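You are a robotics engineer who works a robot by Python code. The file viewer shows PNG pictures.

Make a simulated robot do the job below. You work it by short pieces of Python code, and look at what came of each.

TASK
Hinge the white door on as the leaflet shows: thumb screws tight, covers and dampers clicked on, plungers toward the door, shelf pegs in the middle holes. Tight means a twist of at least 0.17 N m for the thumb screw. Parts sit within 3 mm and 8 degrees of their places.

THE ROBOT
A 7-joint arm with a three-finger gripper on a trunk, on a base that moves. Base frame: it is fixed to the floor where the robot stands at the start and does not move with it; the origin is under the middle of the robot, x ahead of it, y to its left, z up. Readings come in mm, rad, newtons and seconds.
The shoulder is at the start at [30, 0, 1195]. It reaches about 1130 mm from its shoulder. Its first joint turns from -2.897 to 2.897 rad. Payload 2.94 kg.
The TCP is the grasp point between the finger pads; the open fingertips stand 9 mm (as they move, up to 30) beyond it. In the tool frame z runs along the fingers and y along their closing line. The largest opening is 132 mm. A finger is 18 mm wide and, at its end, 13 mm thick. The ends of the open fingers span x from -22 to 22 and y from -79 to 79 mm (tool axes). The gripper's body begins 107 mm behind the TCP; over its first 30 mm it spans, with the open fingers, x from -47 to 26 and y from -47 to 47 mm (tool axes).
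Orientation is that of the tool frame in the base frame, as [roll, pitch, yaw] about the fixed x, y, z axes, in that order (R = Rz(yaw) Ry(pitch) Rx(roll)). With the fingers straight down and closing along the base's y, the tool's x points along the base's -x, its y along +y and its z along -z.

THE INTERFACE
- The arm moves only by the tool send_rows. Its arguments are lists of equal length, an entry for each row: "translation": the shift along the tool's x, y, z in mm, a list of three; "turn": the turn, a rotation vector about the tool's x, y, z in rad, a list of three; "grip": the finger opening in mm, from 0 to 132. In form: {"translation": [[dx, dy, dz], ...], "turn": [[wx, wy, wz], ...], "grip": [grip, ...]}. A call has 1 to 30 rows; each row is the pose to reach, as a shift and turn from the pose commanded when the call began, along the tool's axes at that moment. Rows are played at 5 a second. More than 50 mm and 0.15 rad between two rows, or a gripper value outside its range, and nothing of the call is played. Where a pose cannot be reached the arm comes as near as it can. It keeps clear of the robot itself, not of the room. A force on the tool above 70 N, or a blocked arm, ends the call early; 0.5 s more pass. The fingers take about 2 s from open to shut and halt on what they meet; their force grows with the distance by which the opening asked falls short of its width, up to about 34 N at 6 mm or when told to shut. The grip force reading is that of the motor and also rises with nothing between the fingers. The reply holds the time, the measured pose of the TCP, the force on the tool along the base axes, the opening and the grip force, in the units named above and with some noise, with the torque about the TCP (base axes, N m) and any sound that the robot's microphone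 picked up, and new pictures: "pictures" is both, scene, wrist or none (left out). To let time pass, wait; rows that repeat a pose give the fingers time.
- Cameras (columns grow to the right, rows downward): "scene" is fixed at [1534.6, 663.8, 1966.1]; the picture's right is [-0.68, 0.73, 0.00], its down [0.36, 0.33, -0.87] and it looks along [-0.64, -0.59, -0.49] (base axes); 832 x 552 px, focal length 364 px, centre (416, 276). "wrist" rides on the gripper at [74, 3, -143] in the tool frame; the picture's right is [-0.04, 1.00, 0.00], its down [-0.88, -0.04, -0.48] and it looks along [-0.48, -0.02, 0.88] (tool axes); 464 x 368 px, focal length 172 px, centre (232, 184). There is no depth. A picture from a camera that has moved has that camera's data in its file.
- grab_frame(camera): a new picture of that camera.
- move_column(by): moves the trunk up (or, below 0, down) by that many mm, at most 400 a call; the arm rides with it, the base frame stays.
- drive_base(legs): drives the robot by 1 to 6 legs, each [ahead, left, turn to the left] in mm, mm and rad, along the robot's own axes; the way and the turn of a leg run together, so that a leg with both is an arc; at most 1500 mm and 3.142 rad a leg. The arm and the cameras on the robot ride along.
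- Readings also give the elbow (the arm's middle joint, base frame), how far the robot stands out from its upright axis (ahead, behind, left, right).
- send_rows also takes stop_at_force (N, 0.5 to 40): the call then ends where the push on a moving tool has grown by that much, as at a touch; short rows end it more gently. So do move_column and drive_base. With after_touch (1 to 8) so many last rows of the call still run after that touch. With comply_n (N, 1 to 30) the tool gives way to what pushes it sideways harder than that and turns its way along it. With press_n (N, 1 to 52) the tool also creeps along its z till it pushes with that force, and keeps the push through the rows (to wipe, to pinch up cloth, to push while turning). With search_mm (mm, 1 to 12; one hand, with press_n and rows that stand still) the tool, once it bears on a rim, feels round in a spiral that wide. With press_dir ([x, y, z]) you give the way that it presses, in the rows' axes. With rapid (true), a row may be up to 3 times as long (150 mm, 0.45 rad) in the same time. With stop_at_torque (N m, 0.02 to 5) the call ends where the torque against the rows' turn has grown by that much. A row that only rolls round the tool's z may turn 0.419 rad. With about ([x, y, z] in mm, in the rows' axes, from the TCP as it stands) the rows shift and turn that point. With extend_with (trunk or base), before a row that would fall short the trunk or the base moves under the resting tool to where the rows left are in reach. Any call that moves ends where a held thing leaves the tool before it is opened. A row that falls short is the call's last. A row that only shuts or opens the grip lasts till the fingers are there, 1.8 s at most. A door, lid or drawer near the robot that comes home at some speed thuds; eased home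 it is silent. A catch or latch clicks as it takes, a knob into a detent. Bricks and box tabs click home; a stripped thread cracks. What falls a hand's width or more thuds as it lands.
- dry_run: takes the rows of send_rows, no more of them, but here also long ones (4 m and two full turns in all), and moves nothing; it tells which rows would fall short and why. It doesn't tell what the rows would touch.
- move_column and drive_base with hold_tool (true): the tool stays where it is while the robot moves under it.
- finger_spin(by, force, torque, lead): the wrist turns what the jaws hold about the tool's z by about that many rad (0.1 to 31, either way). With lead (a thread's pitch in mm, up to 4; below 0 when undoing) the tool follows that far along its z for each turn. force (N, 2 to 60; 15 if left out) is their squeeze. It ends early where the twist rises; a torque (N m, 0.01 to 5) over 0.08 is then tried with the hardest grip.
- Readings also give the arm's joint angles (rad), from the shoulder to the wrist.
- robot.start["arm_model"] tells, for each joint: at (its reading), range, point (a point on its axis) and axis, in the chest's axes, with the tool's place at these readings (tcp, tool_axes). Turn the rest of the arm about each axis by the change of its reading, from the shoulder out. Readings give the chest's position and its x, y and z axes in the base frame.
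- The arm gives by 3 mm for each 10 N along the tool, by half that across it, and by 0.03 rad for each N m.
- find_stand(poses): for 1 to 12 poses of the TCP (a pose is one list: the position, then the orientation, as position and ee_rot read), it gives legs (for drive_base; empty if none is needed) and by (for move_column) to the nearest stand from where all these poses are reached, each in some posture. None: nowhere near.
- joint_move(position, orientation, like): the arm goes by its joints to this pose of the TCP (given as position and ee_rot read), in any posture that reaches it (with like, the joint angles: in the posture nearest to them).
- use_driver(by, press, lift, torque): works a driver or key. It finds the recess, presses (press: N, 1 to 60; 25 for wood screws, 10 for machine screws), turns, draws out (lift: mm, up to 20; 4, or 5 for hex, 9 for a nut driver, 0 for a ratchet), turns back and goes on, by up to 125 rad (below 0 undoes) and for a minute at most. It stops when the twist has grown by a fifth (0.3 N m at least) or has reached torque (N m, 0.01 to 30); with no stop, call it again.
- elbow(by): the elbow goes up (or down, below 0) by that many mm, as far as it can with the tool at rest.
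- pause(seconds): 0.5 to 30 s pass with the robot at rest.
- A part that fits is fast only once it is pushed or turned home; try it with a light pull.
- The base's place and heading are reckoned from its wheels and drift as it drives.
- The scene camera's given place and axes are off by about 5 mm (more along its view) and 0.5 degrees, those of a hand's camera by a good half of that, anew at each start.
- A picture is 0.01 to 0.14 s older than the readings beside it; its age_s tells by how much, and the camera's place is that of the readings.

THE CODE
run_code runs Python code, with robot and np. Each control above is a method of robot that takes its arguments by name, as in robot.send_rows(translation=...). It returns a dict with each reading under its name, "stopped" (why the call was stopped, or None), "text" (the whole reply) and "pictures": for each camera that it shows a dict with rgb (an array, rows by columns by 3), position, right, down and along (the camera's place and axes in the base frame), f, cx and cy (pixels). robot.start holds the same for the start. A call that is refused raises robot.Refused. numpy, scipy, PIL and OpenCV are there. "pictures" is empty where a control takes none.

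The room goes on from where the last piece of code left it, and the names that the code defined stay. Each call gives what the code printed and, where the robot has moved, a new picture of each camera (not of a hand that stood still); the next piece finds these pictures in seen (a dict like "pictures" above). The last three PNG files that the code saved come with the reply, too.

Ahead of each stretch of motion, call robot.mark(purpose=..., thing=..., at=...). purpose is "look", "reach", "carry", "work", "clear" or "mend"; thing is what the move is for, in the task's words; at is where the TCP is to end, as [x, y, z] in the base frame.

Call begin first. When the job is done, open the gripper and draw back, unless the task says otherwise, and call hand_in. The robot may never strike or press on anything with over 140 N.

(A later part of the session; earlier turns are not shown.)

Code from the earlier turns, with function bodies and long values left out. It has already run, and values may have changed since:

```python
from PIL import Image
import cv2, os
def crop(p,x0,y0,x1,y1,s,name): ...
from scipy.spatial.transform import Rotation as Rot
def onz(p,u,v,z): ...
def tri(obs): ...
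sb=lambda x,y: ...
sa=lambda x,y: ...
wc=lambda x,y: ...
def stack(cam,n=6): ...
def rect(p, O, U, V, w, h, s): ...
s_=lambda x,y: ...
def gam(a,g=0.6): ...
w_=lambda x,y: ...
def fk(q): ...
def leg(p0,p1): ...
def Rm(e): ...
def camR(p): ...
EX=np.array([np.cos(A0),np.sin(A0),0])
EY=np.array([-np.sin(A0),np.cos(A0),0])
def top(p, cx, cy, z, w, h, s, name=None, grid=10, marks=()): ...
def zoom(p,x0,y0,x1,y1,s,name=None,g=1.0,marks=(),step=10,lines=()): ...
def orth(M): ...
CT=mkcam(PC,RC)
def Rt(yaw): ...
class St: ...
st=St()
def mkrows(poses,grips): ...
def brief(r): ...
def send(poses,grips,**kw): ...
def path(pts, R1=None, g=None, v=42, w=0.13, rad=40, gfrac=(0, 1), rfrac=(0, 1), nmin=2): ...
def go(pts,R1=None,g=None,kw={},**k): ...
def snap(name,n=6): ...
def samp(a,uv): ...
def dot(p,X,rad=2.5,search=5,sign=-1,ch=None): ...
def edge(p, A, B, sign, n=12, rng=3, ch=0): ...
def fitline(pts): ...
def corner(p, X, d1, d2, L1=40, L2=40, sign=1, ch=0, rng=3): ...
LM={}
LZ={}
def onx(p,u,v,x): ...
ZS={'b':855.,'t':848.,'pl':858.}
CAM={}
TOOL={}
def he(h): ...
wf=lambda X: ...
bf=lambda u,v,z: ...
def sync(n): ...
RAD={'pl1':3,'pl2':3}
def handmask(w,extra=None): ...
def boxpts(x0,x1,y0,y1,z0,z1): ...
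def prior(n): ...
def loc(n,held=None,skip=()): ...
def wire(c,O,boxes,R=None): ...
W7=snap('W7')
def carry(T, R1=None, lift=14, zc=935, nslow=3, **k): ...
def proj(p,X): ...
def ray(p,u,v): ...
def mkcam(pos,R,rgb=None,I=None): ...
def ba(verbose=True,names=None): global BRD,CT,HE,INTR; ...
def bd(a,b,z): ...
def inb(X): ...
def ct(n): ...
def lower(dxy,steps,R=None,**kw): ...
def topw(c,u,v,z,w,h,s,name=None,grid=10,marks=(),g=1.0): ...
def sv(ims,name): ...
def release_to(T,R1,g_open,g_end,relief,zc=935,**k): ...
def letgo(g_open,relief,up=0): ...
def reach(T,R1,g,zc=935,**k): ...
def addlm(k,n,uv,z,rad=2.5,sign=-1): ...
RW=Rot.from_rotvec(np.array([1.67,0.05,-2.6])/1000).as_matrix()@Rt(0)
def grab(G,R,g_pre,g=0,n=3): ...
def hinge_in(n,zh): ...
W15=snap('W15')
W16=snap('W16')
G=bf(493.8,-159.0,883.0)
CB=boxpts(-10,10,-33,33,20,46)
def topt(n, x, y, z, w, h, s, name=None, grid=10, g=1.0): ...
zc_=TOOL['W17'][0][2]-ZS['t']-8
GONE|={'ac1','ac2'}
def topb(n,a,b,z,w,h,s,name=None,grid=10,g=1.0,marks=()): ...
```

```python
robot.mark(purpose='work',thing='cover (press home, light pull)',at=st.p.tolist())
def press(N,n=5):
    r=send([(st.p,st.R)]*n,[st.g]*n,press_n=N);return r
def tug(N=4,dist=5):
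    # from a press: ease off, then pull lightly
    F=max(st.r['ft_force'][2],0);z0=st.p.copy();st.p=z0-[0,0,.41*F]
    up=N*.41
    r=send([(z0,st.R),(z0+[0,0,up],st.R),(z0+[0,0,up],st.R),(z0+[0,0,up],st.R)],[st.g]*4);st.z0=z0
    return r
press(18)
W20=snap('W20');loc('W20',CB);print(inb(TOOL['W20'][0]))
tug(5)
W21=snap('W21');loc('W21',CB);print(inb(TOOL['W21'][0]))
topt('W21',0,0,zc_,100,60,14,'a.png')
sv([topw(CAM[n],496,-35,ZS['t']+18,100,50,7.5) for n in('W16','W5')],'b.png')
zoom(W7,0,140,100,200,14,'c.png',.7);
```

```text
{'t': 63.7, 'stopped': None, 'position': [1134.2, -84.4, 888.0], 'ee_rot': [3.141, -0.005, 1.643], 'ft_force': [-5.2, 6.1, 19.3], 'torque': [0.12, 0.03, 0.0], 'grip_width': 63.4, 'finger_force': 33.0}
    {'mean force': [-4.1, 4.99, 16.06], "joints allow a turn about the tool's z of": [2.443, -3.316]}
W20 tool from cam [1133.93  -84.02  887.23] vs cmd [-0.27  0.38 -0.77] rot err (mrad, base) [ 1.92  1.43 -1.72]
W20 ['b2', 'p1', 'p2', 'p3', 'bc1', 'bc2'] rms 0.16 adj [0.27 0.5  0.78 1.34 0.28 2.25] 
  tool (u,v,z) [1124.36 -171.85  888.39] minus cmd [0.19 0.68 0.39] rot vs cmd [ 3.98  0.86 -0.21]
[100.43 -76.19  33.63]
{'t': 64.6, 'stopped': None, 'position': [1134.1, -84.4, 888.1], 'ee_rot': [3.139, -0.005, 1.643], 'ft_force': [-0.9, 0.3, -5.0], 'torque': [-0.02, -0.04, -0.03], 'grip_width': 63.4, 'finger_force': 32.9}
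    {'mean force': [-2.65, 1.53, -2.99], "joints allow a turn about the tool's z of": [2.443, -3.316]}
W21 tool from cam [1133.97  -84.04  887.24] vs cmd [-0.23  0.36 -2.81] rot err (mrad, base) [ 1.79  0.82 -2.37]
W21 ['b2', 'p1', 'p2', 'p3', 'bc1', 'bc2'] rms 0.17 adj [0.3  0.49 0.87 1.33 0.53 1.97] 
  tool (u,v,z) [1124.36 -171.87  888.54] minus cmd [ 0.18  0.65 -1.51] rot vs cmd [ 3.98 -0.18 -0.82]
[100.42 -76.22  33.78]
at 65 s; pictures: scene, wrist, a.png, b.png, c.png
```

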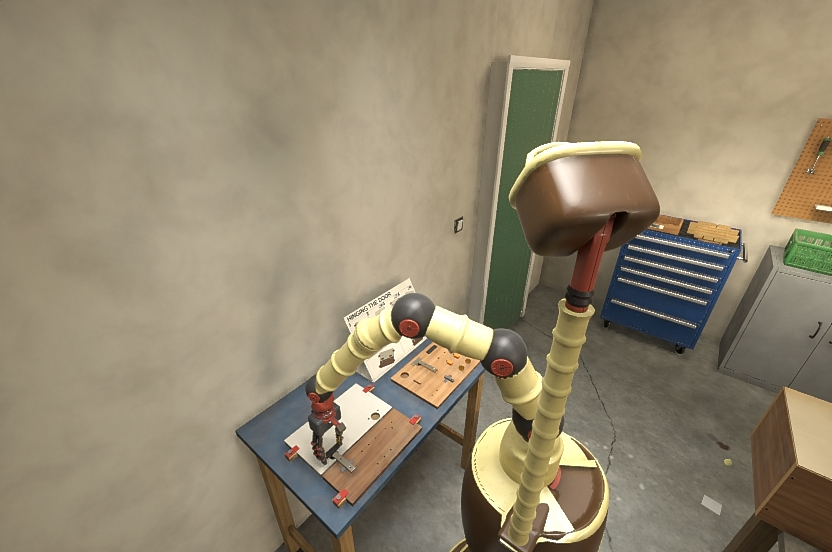

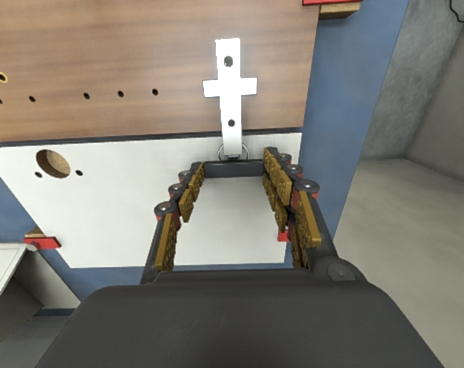

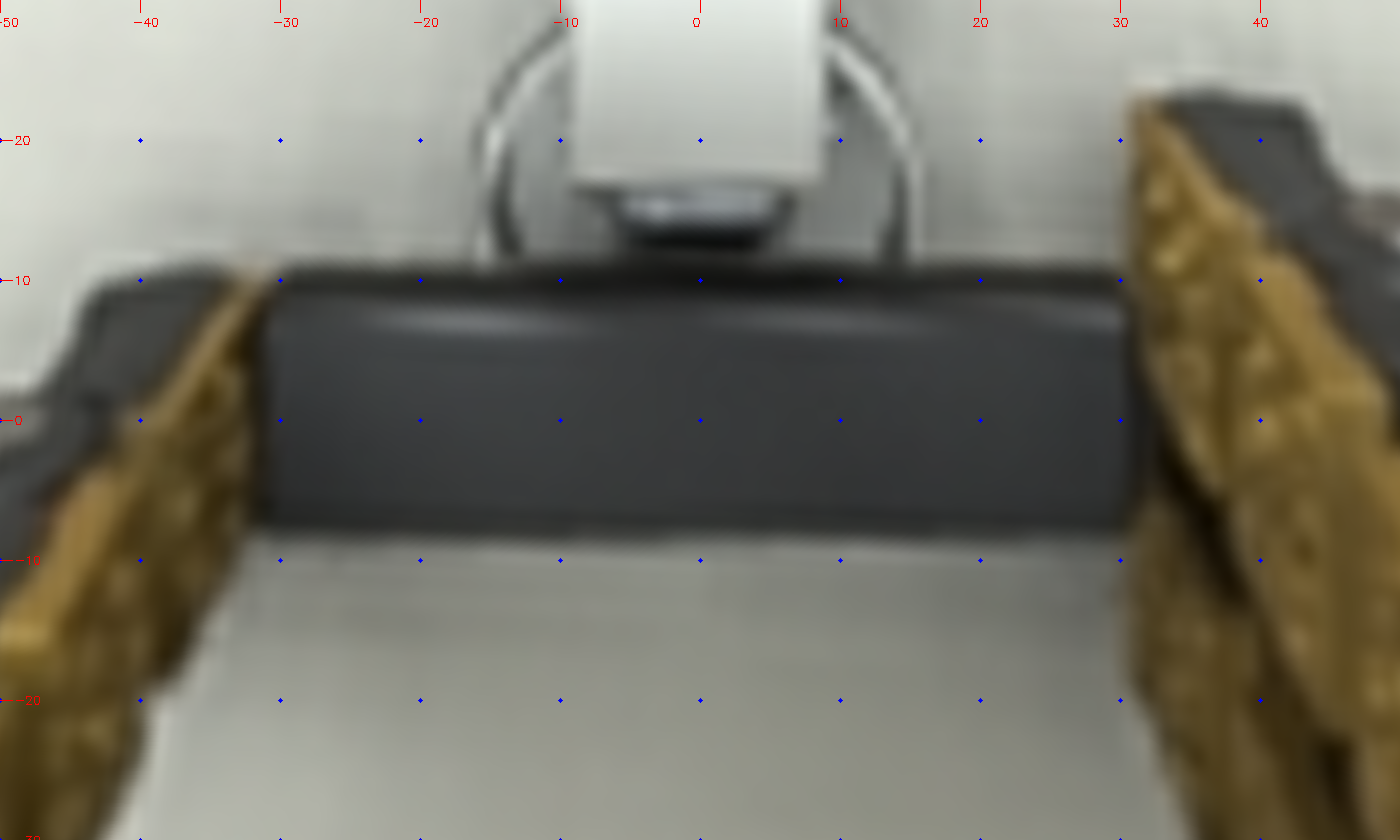

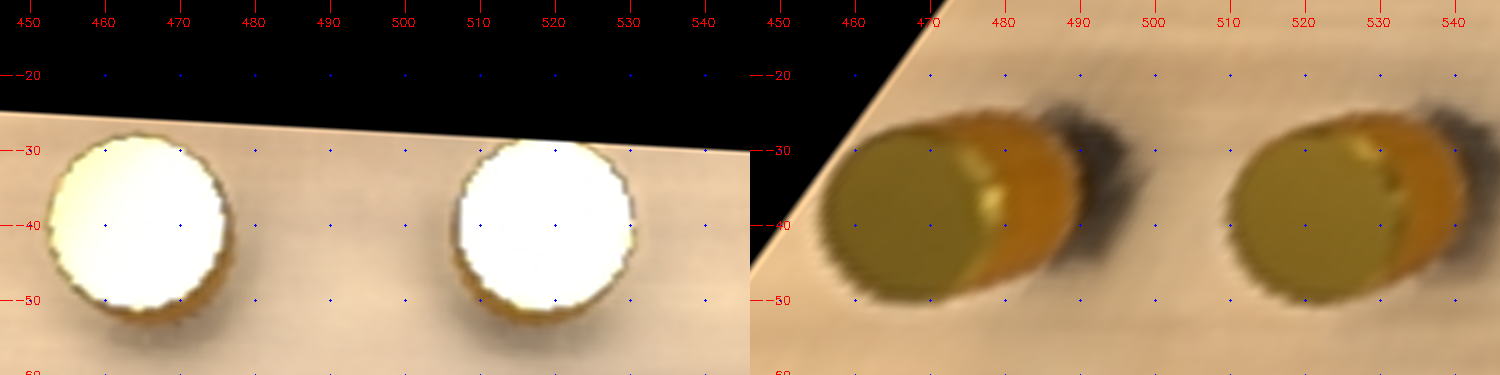

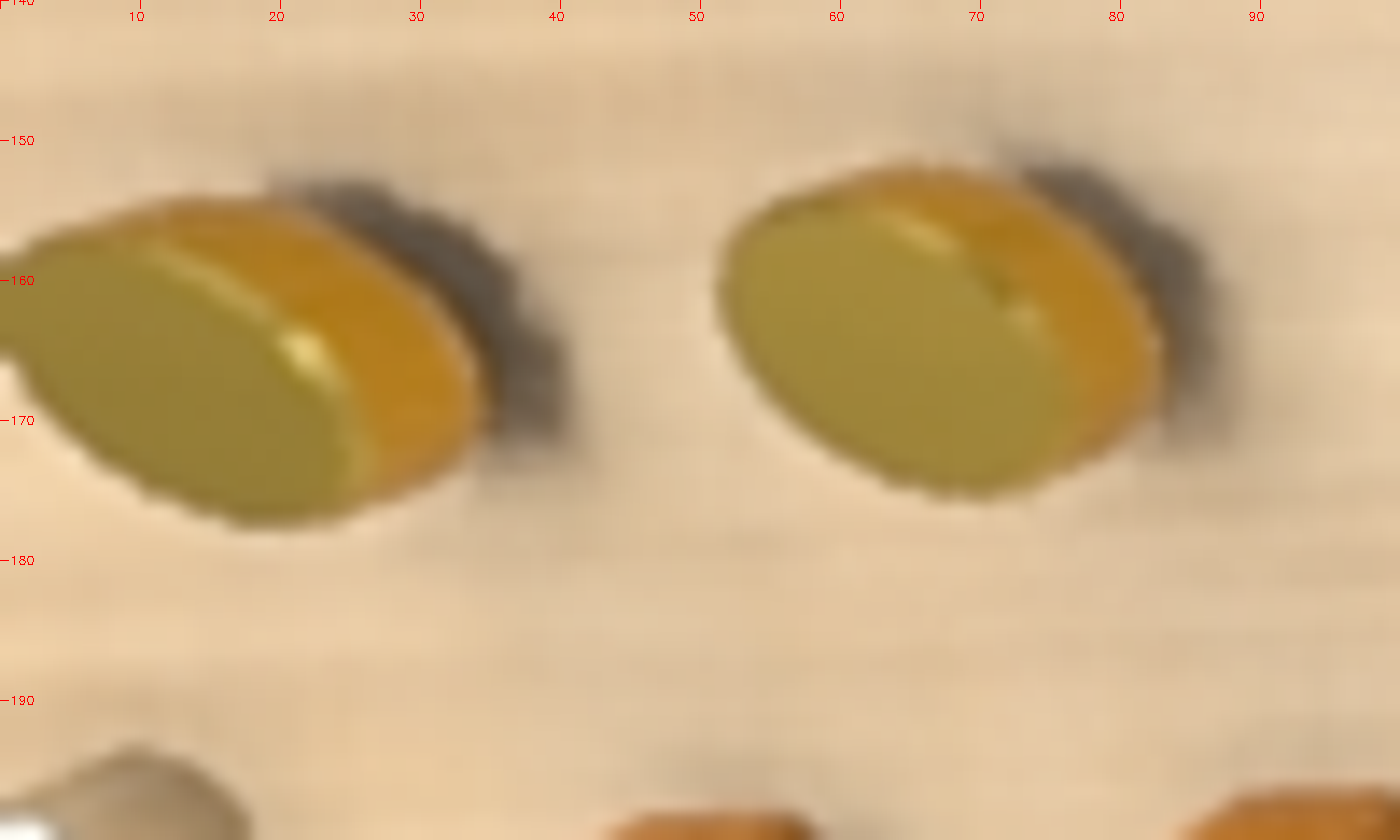

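```python
def pads(w,z):
    return [proj(CT,[[x0,y,z-20],[x0,y,z],[x1,y,z],[x1,y,z-20]]) for x0,x1,y in((-9,9,-w/2),(4,22,w/2),(-22,-4,w/2))]
zoom(W21,180,135,290,215,13,'a.png',.7,lines=pads(63.4,28))
zoom(W16,180,135,290,215,13,'b.png',.7,lines=pads(75.6,26.8))
zoom(W15,200,135,270,215,13,'c.png',.7,lines=pads(17.8,30));
```

```text
at 65 s; pictures: a.png, b.png, c.png
```

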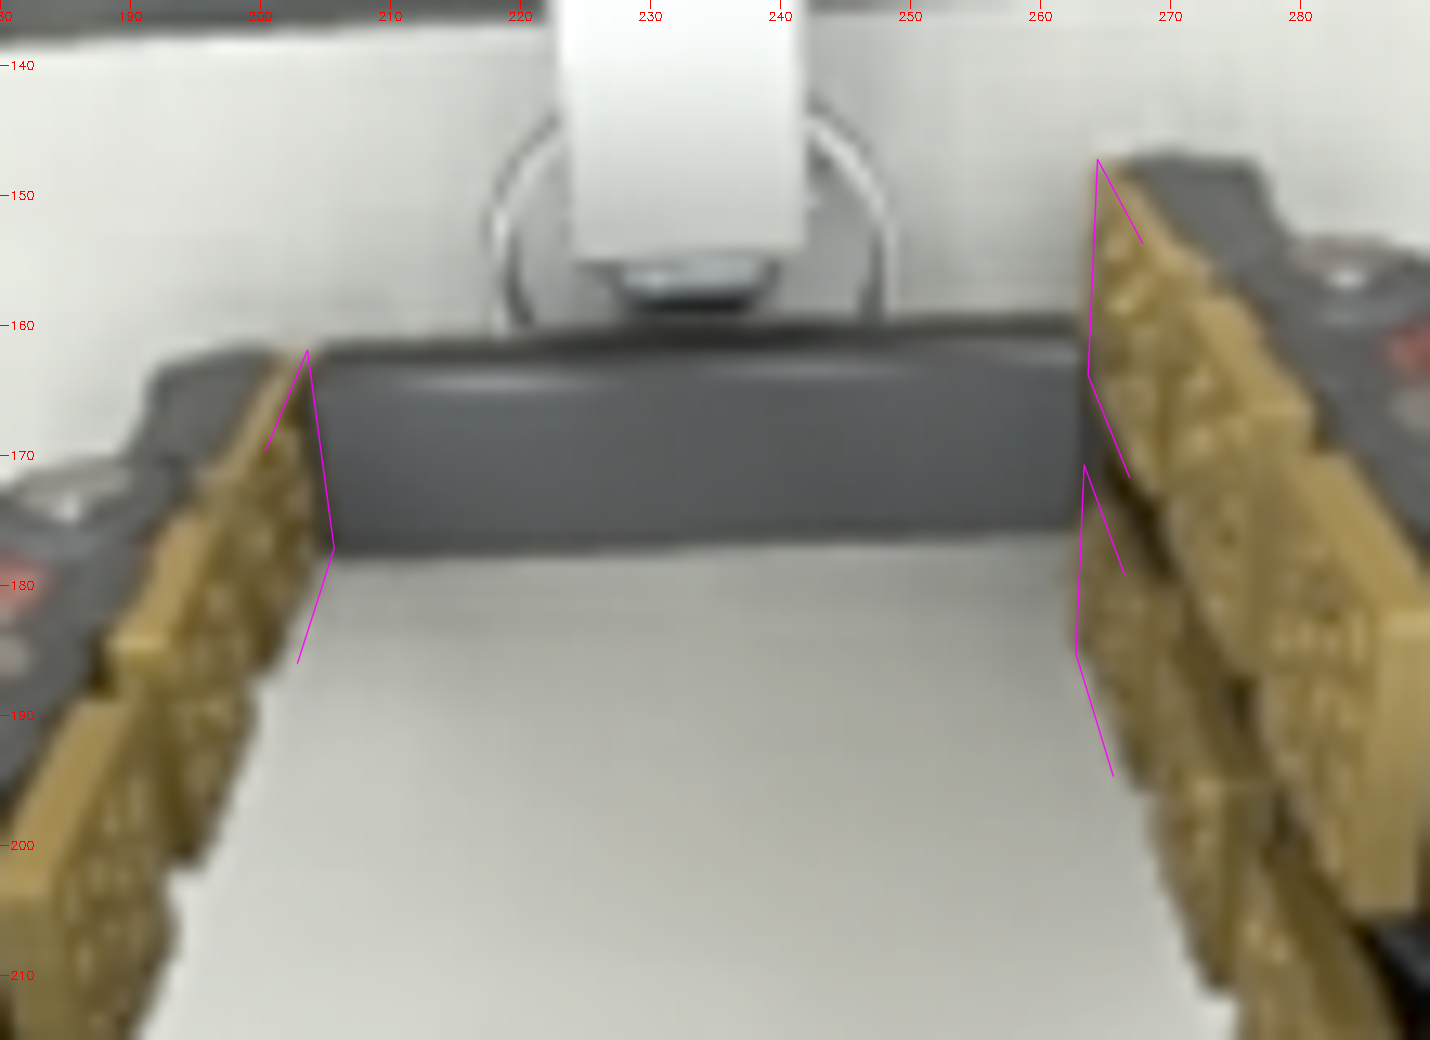

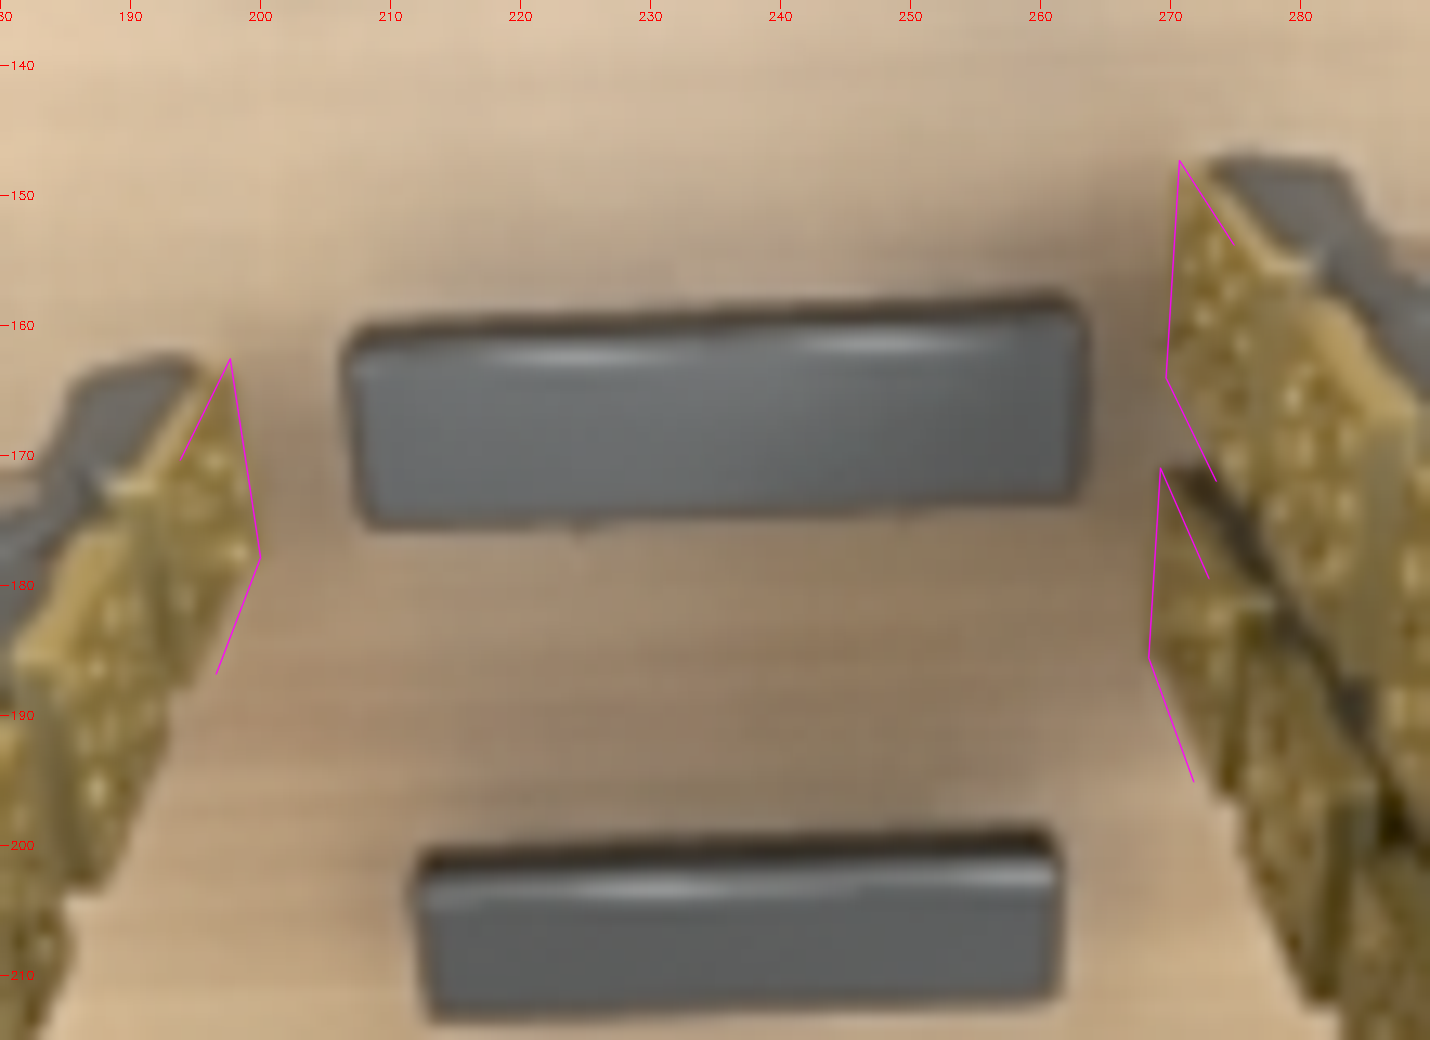

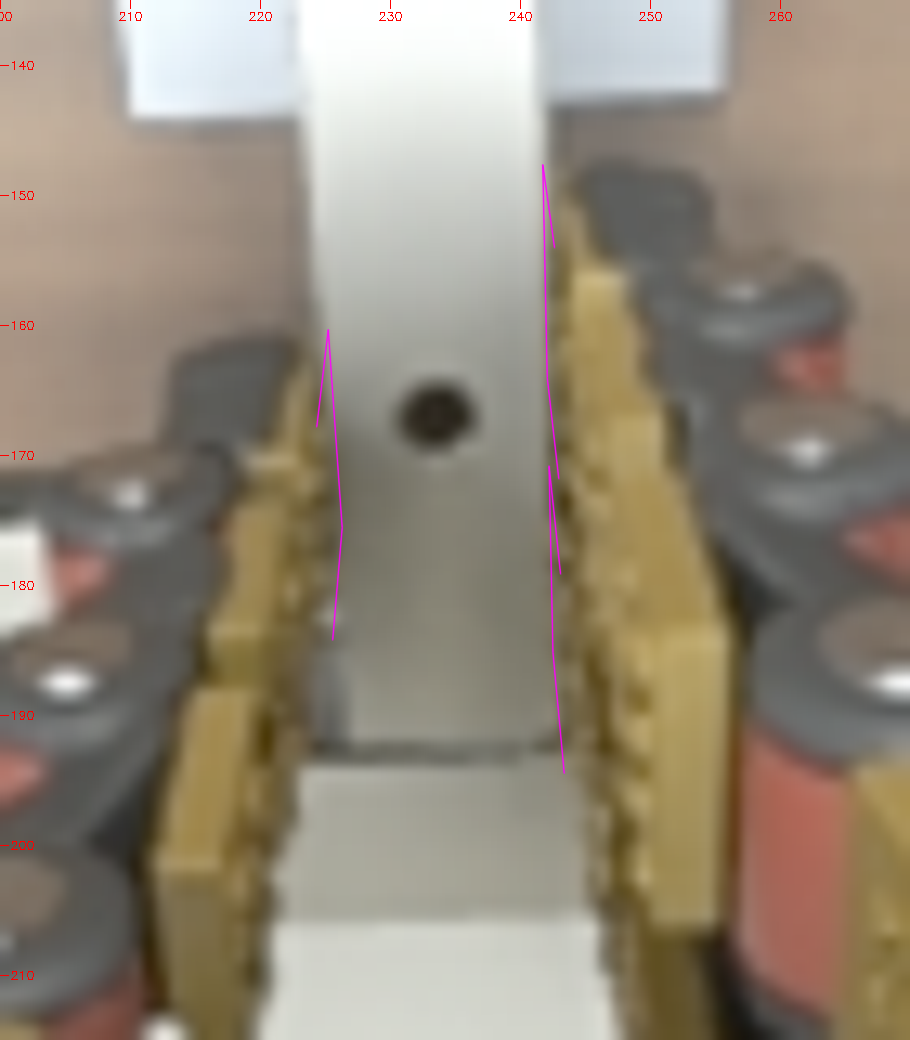

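```python
st.p=TOOL['W21'][0]+[0,0,2.0]
robot.mark(purpose='clear',thing='cover',at=st.p.tolist())
letgo(74,0)
G=bf(519.0,-39.0,893.3)
robot.mark(purpose='reach',thing='thumb screw',at=G.tolist())
reach(G+[0,0,14],RW,38,zc=940)
W22=snap('W22');loc('W22');ba(False);print(wf(TOOL['W22'][0]))
topw(CAM['W22'],500,-60,ZS['t']+15.5,110,110,9,'a.png');
```

```text
{'t': 66.0, 'stopped': None, 'position': [1133.8, -83.9, 888.2], 'ee_rot': [3.139, -0.005, 1.643], 'ft_force': [0.2, 0.3, 0.3], 'torque': [0.01, 0.0, -0.01], 'grip_width': 73.3, 'finger_force': 0.0}
    {'mean force': [0.19, -0.58, -0.73], "joints allow a turn about the tool's z of": [2.443, -3.316]}
{'t': 70.9, 'stopped': None, 'position': [521.1, 2.0, 908.5], 'ee_rot': [-3.141, -0.001, 1.645], 'ft_force': [-0.5, 0.1, 0.1], 'torque': [0.06, -0.02, 0.03], 'grip_width': 37.9, 'finger_force': 0.1}
    {"joints allow a turn about the tool's z of": [3.665, -2.269]}
W22 tool from cam [520.77   2.6  909.13] vs cmd [0.31 1.04 1.83] rot err (mrad, base) [-0.76  2.19  0.26]
W22 ['t3', 't2', 'pl2', 'th1', 'th2'] rms 0.20 adj [-0.04  0.18 -0.53 -0.64  0.99  0.11] 
  tool (u,v,z) [519.51 -38.12 908.28] minus cmd [0.51 0.88 0.98] rot vs cmd [-1.38  2.39 -0.36]
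HE [ 0.52 -0.31  0.51  8.25 -3.89  3.39] INTR [172.29   0.01] BRD [1028.41  -15.4    75.04] {'b': 854.57, 't': 853.02, 'pl': 862.76} cost 139.8
[519.52 -38.22 908.44]
at 71 s; pictures: scene, wrist, a.png
```

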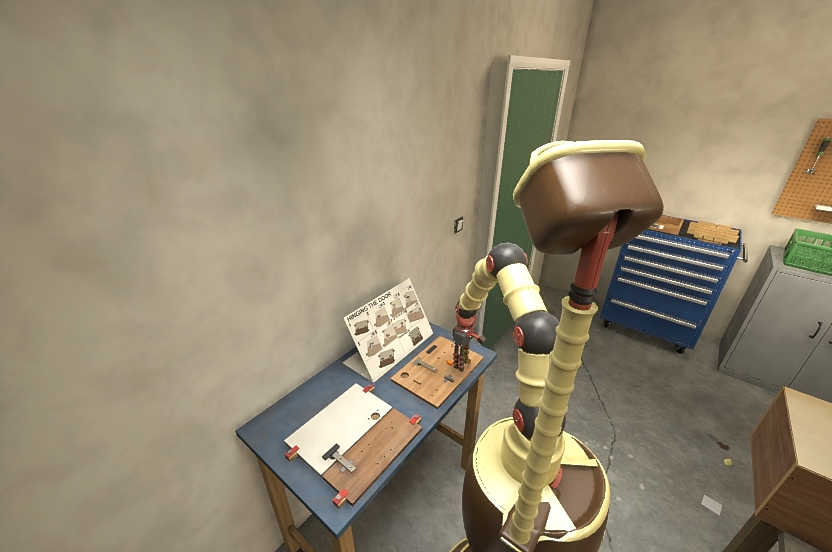

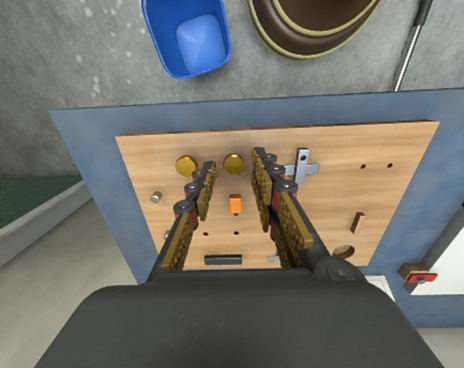

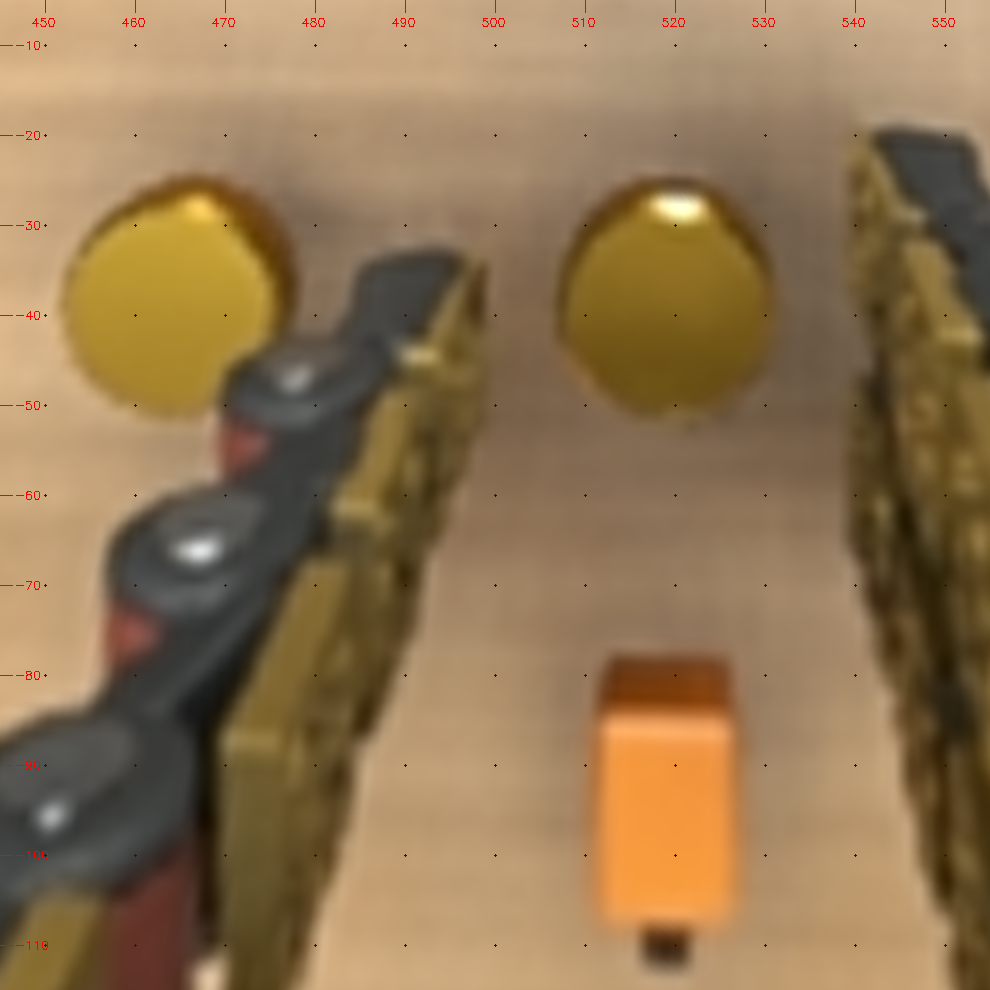

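```python
addlm('tc1','W22',(205.5,234),'t',3);addlm('tc2','W22',(236.5,233),'t',3)
st.p=TOOL['W22'][0].copy()
G=bf(518.8,-39.4,893.3)
grab(G,RW,38)
SB=boxpts(-14,14,-14,14,22,60)
W23=snap('W23');loc('W23',SB)
zs_=TOOL['W23'][0][2]-868.3;print(zs_)
topt('W23',0,0,zs_,60,60,14,'a.png');
```

```text
tc1 [ 469.56 -159.01  853.02] 50
tc2 [ 517.64 -159.03  853.02] 50
{'t': 72.9, 'stopped': None, 'position': [521.4, 0.9, 893.1], 'ee_rot': [3.141, -0.003, 1.645], 'ft_force': [0.2, 0.2, 0.3], 'torque': [0.01, 0.0, -0.01], 'grip_width': 23.6, 'finger_force': 34.0}
    {'mean force': [-0.31, -0.03, 0.0], "joints allow a turn about the tool's z of": [3.665, -2.269]}
W23 tool from cam [520.12   1.25 892.25] vs cmd [-0.17  0.1  -1.05] rot err (mrad, base) [1.67 1.83 0.33]
W23 ['t3', 't2', 'pl2', 'th1', 'th2', 'tc2'] rms 0.12 adj [-0.09 -0.01  0.34 -0.01 -0.54  0.04] 
  tool (u,v,z) [519.17 -39.51 893.02] minus cmd [ 0.37 -0.11 -0.28] rot vs cmd [ 1.51  0.17 -0.39]
24.715792511391328
at 73 s; pictures: scene, wrist, a.png
```

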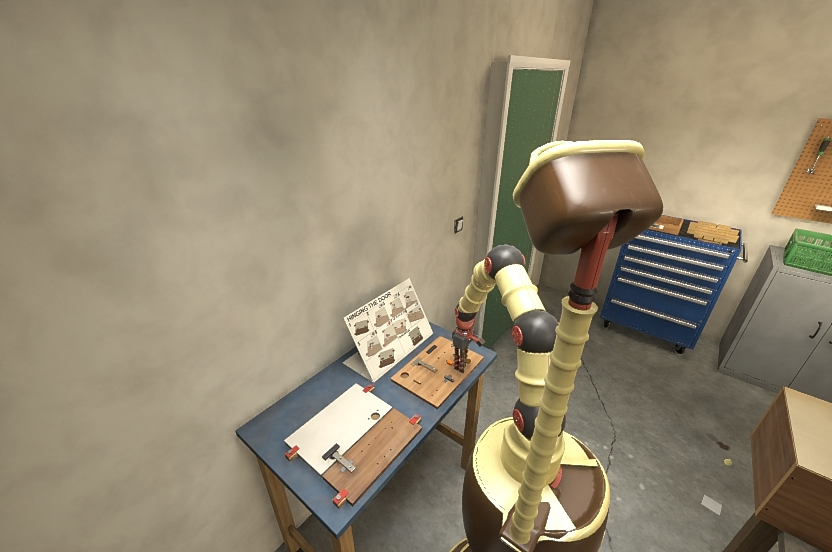

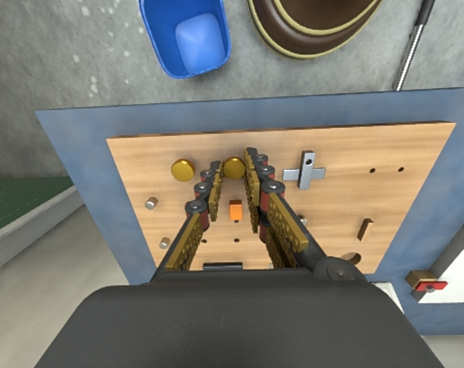

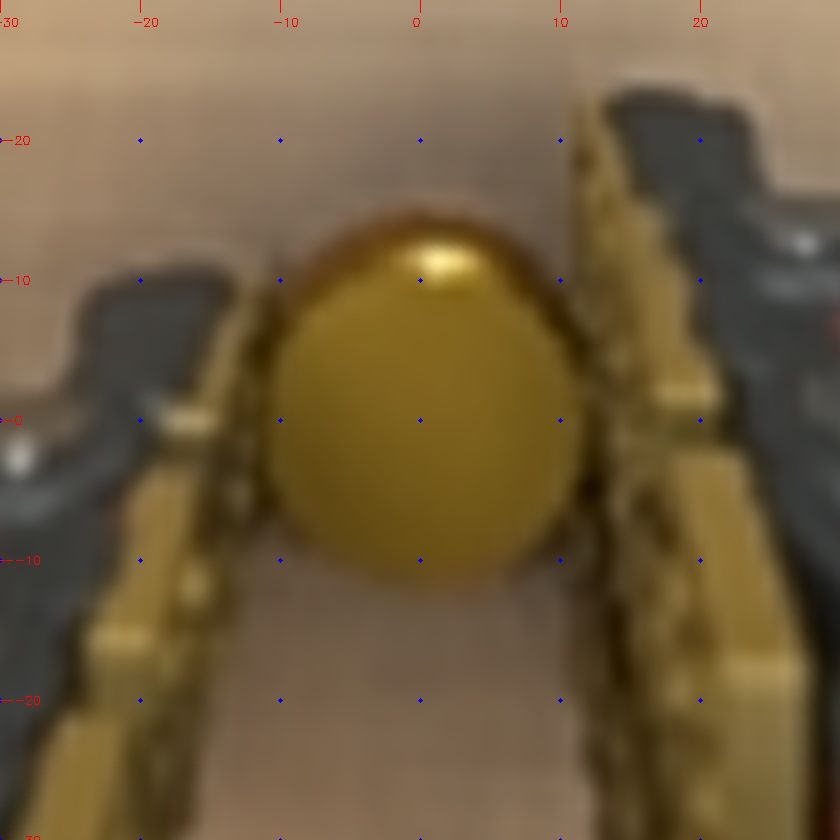

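```python
st.p=TOOL['W23'][0].copy()
ZS['h']=ZS['b']+12.8;LM['ahd']=bd(100.1,-28.3,12.8);LZ['ahd']='h';RAD['ahd']=3
robot.mark(purpose='carry',thing='thumb screw',at=bd(99.8,18,52).tolist())
carry(bd(99.8,18,77),lift=24,zc=958,nslow=4)
W24=snap('W24');loc('W24',SB);print(inb(TOOL['W24'][0]))
topt('W24',0,0,zs_,60,60,14,'a.png')
topb('W24',100,10,12.8,60,60,14,'b.png',marks=[(100,18),(100,-28)])
S=stack('scene',4);zoom(S,325,425,370,480,16,'c.png',.7);
```

```text
{'t': 78.4, 'stopped': None, 'position': [1126.2, 9.0, 930.7], 'ee_rot': [3.141, -0.003, 1.645], 'ft_force': [-0.5, -0.4, -0.1], 'torque': [0.01, -0.02, 0.0], 'grip_width': 23.6, 'finger_force': 33.3}
    {"joints allow a turn about the tool's z of": [2.443, -3.491]}
W24 tool from cam [1125.61   10.43  932.06] vs cmd [-0.97  0.4   0.49] rot err (mrad, base) [ 1.57  0.85 -0.36]
W24 ['b1', 'b2', 'bs', 'p1', 'p2', 'p3', 'q1', 'q2', 'q3', 'bc1', 'bc2', 't4', 'd1', 'ahd'] rms 0.18 adj [ 0.15 -0.38 -1.09 -1.37  1.05 -0.98] 
  tool (u,v,z) [1123.36  -78.44  930.29] minus cmd [-0.58 -0.65 -1.28] rot vs cmd [ 0.1   1.27 -1.76]
[99.22 17.35 75.72]
at 78 s; pictures: scene, wrist, a.png, b.png, c.png
```

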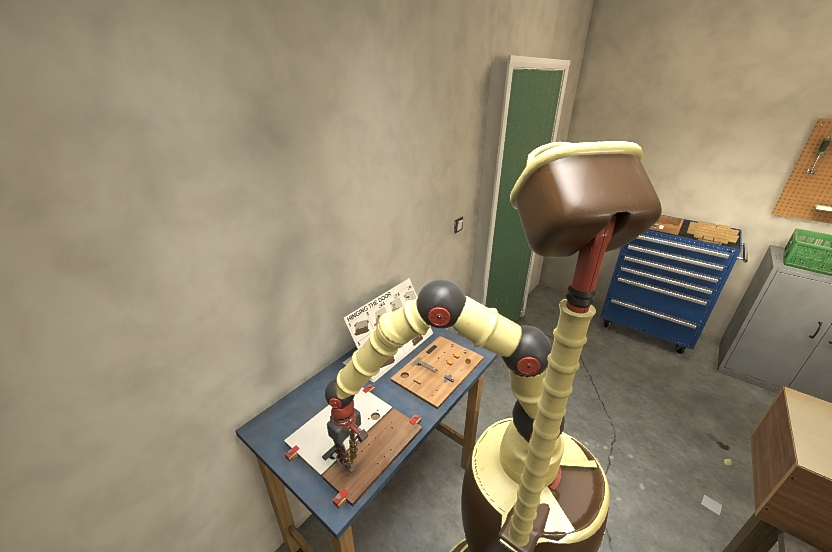

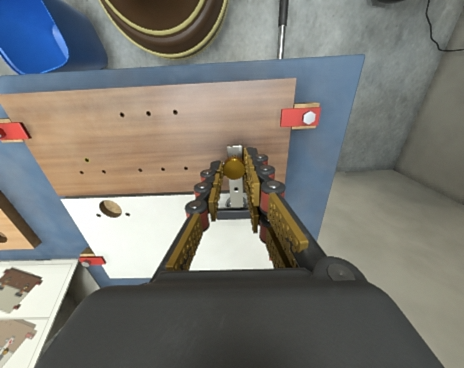

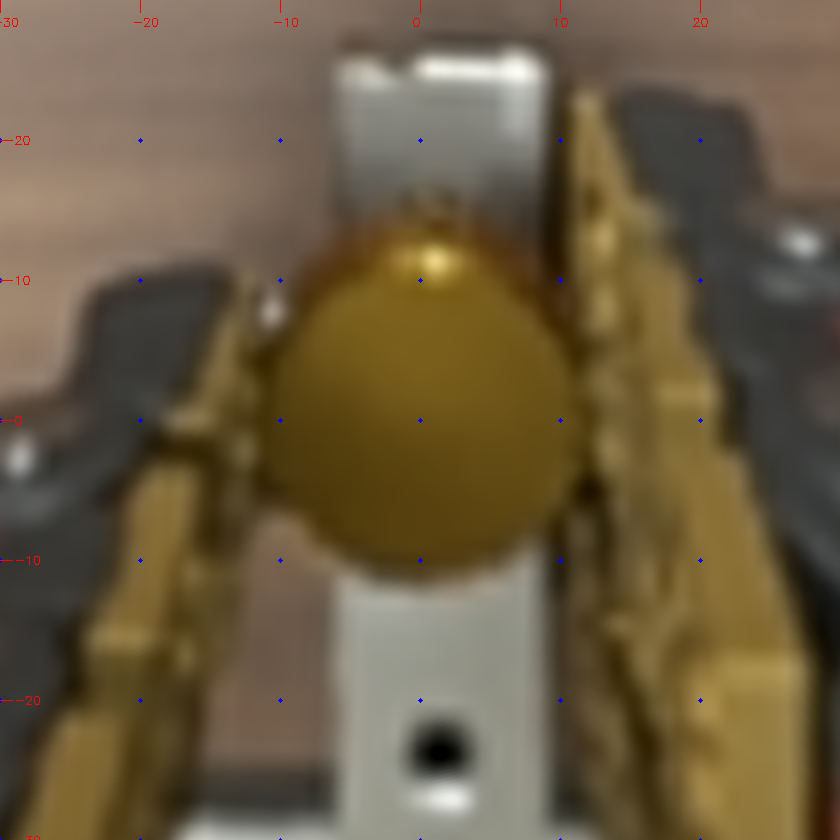

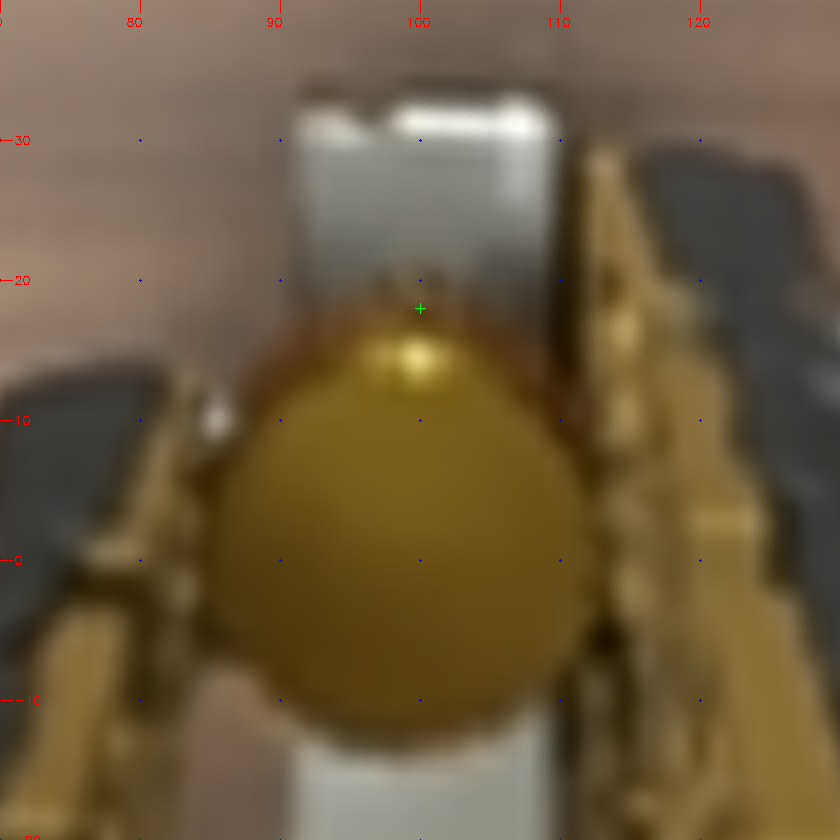

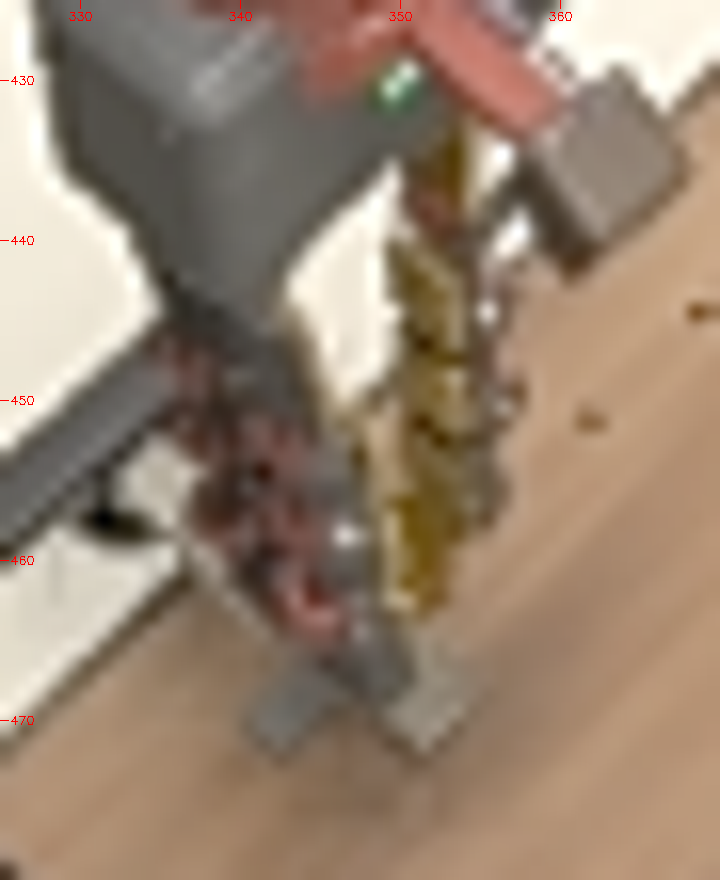

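```python
st.p=TOOL['W24'][0].copy()
r=lower(0.6*EX+0.5*EY,[2,2,2,2,2,2,2,2,2,2,2,2,1.5,1.5,1.5,1.5,1.5],stop_at_force=4)
W25=snap('W25');loc('W25',SB);print(inb(TOOL['W25'][0]))
topt('W25',0,0,zs_,60,60,14,'a.png');
```

```text
{'t': 81.5, 'stopped': "stopped in row 13: the force on the tool changed by as much as was asked; the commanded pose now lies on the row's line, as far along as the tool got", 'position': [1127.0, 9.5, 908.3], 'ee_rot': [-3.141, -0.005, 1.645], 'ft_force': [-1.8, 1.1, -0.1], 'torque': [0.03, 0.03, -0.01], 'grip_width': 23.6, 'finger_force': 34.0}
    {"joints allow a turn about the tool's z of": [2.443, -3.491], 'stopped in row 13': "the force on the tool changed by as much as was asked; the commanded pose now lies on the row's line, as far along as the tool got"}
W25 tool from cam [1126.57   10.11  909.67] vs cmd [-0.43  0.61  1.37] rot err (mrad, base) [2.78 2.22 0.35]
W25 ['b1', 'b2', 'bs', 'p1', 'p2', 'p3', 'q1', 'q2', 'q3', 'bc1', 'bc2', 'd1', 'ahd'] rms 0.10 adj [ 0.03 -0.1  -0.27 -0.74  0.65 -1.03] 
  tool (u,v,z) [1124.14  -78.13  908.72] minus cmd [-0.17  0.21  0.42] rot vs cmd [ 2.28  2.22 -1.46]
[100.    17.65  54.15]
at 81 s; pictures: scene, wrist, a.png
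```

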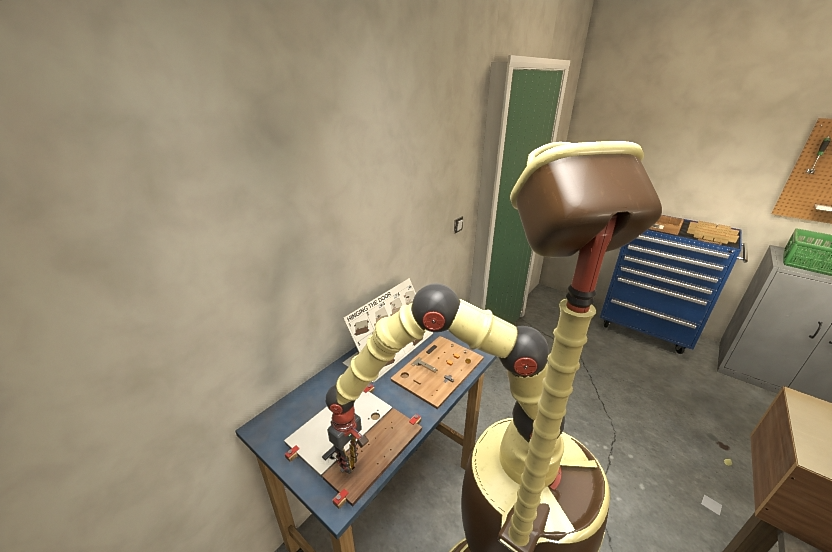

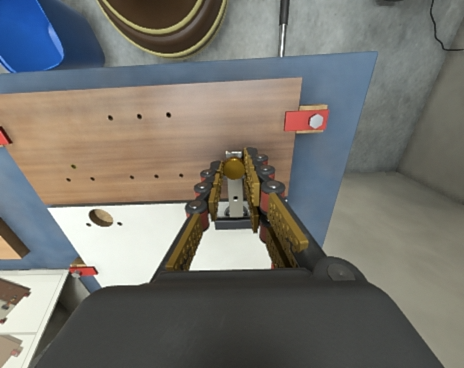

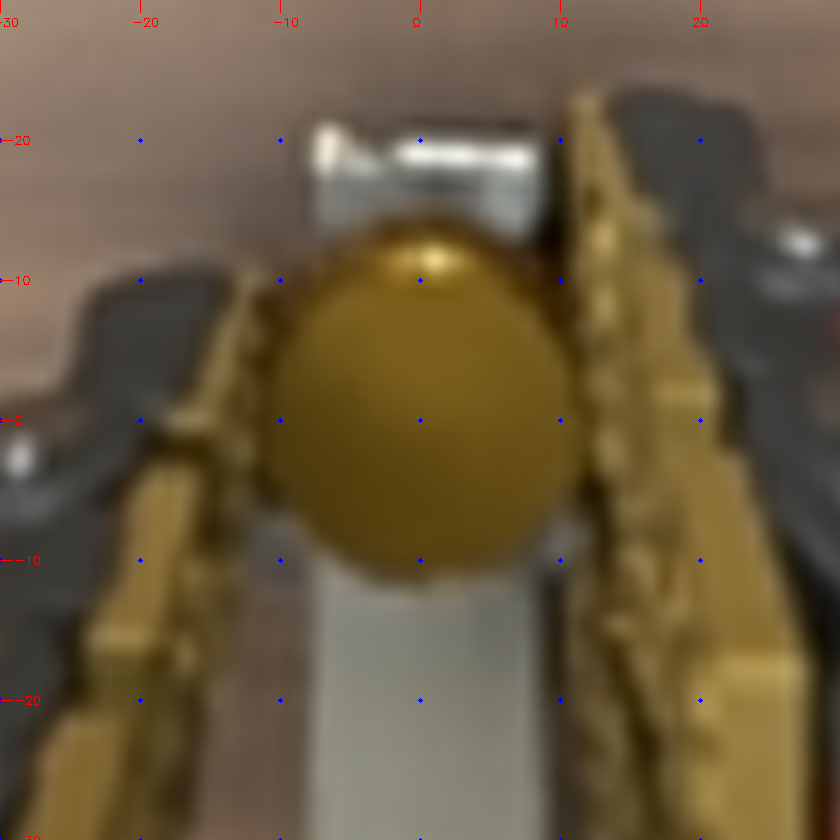

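```python
robot.mark(purpose='work',thing='thumb screw (turn in)',at=bd(100,18,50).tolist())
def roll(a,R=None): return (st.R if R is None else R)@Rot.from_rotvec([0,0,a]).as_matrix()
angs=[0,0,.15,.45,.8,1.15,1.5,1.85,2.1,2.25]
r=send([(st.p,roll(a)) for a in angs],[0]*len(angs),press_n=5,stop_at_torque=0.2)
W26=snap('W26');loc('W26',SB);print(inb(TOOL['W26'][0]))
topt('W26',0,0,zs_,60,60,14,'a.png');
```

```text
{'t': 84.0, 'stopped': None, 'position': [1126.2, 10.5, 908.9], 'ee_rot': [-3.139, 0.006, -0.607], 'ft_force': [-1.2, 4.7, 5.4], 'torque': [0.15, 0.03, 0.08], 'grip_width': 23.6, 'finger_force': 33.9}
    {"joints allow a turn about the tool's z of": [0.175, -5.76]}
W26 tool from cam [1126.34   11.3   908.45] vs cmd [ 0.14  0.8  -0.45] rot err (mrad, base) [ 3.33  3.74 -2.48]
W26 ['q3', 'bc1', 'bc2', 'd1', 'ahd'] rms 0.16 adj [ 0.71 -1.05  0.12 -0.36  0.6   0.14] 
  tool (u,v,z) [1124.32  -77.99  908.8 ] minus cmd [ 0.73 -0.71 -0.1 ] rot vs cmd [ 3.24  4.17 -2.7 ]
[100.18  17.8   54.23]
at 84 s; pictures: scene, wrist, a.png
```

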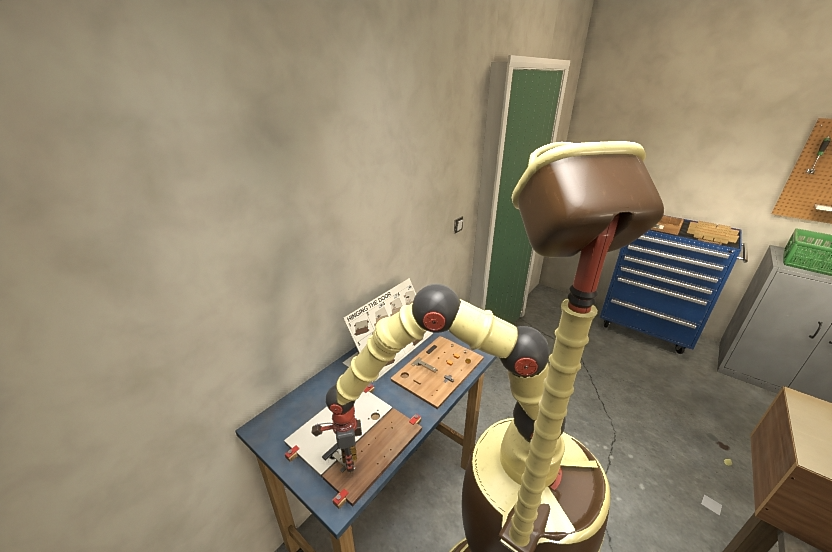

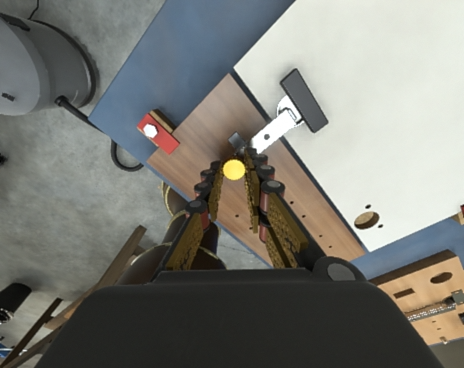

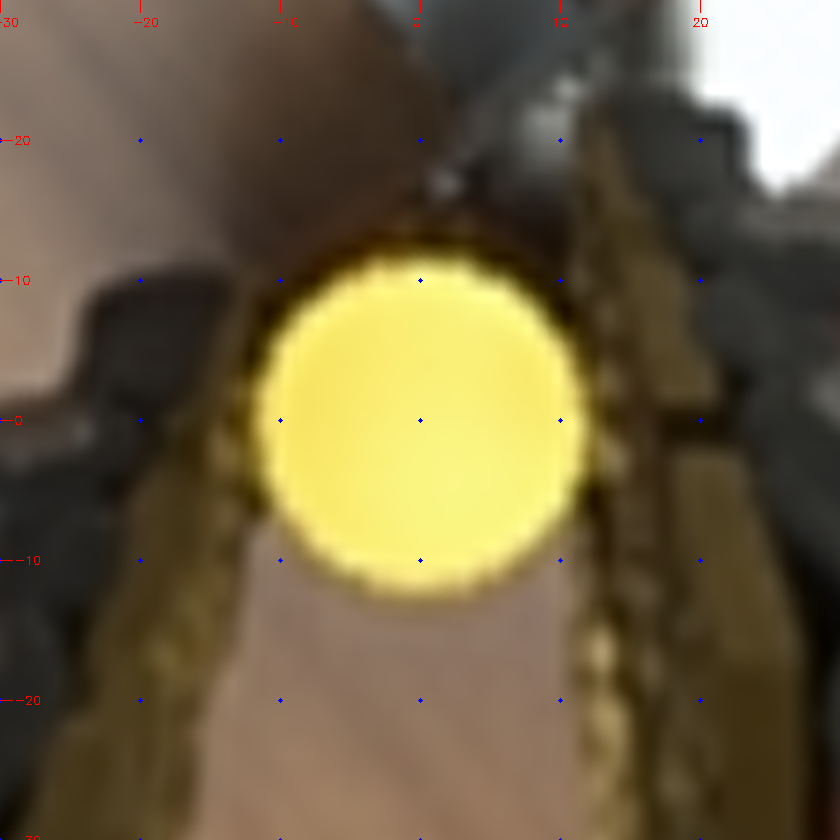

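```python
def spin(**k):
    r=robot.finger_spin(**k);st.r=r;st.p=np.array(r['position'],float);st.R=Rm(r['ee_rot']);st.g=r['grip_width'];brief(r);return r
def headfit(n,z0):
    # bright or dark outline of the screw's top face in the tool frame
    return topt(n,0,0,z0,60,60,14)
r=spin(by=9.4,force=15,torque=0.25,lead=1.0)
print(r['text'])
W27=snap('W27');loc('W27',SB);print(inb(TOOL['W27'][0]))
topt('W27',0,0,zs_,60,60,14,'a.png');
```

```text
{'t': 112.9, 'stopped': None, 'position': [1127.1, 9.8, 906.6], 'ee_rot': [-3.13, -0.004, 2.557], 'ft_force': [-0.7, 0.1, 0.7], 'torque': [0.02, -0.05, 0.03], 'grip_width': 35.2, 'finger_force': 0.1}
    {'mean force': [-0.72, -0.01, 1.23], 'fingers rolled': 9.407, 'strokes': 5}
t: 112.9
position: [1127.1, 9.8, 906.6]
ee_rot: [-3.13, -0.004, 2.557]
ft_force: [-0.7, 0.1, 0.7]
mean force: [-0.72, -0.01, 1.23]
torque: [0.02, -0.05, 0.03]
grip_width: 35.2
finger_force: 0.1
joint angles: [-0.532, 0.3, 0.646, 1.632, -0.023, 0.557, -0.36]
elbow: [980.4, 227.0, 1503.2]
trunk travel left (down, up): [-258.0, 282.0]
robot x, y, heading: [824.9, 477.3, -1.496]
stands out: [555.0, 293.0, 334.0, 270.0]
chest position: [827.4, 477.1, 1194.0]
chest axes: [[0.0742, -0.9972, -0.0042], [0.9972, 0.0742, -0.0031], [0.0034, -0.0039, 1.0]]
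fingers rolled: 9.407
strokes: 5
W27 tool from cam [1127.55   11.02  905.64] vs cmd [ 0.45  1.22 -0.96] rot err (mrad, base) [-0.02  0.18 -0.16]
W27 ['b2', 'p1', 'p2', 'p3', 'q2', 'q3', 'bc2'] rms 0.32 adj [-0.3   0.12 -0.17  1.26  0.26  0.85] 
  tool (u,v,z) [1124.42  -77.32  905.95] minus cmd [-0.02  0.73 -0.65] rot vs cmd [1.25 0.35 0.77]
[100.28  18.46  51.39]
at 113 s; pictures: scene, wrist, a.png
```

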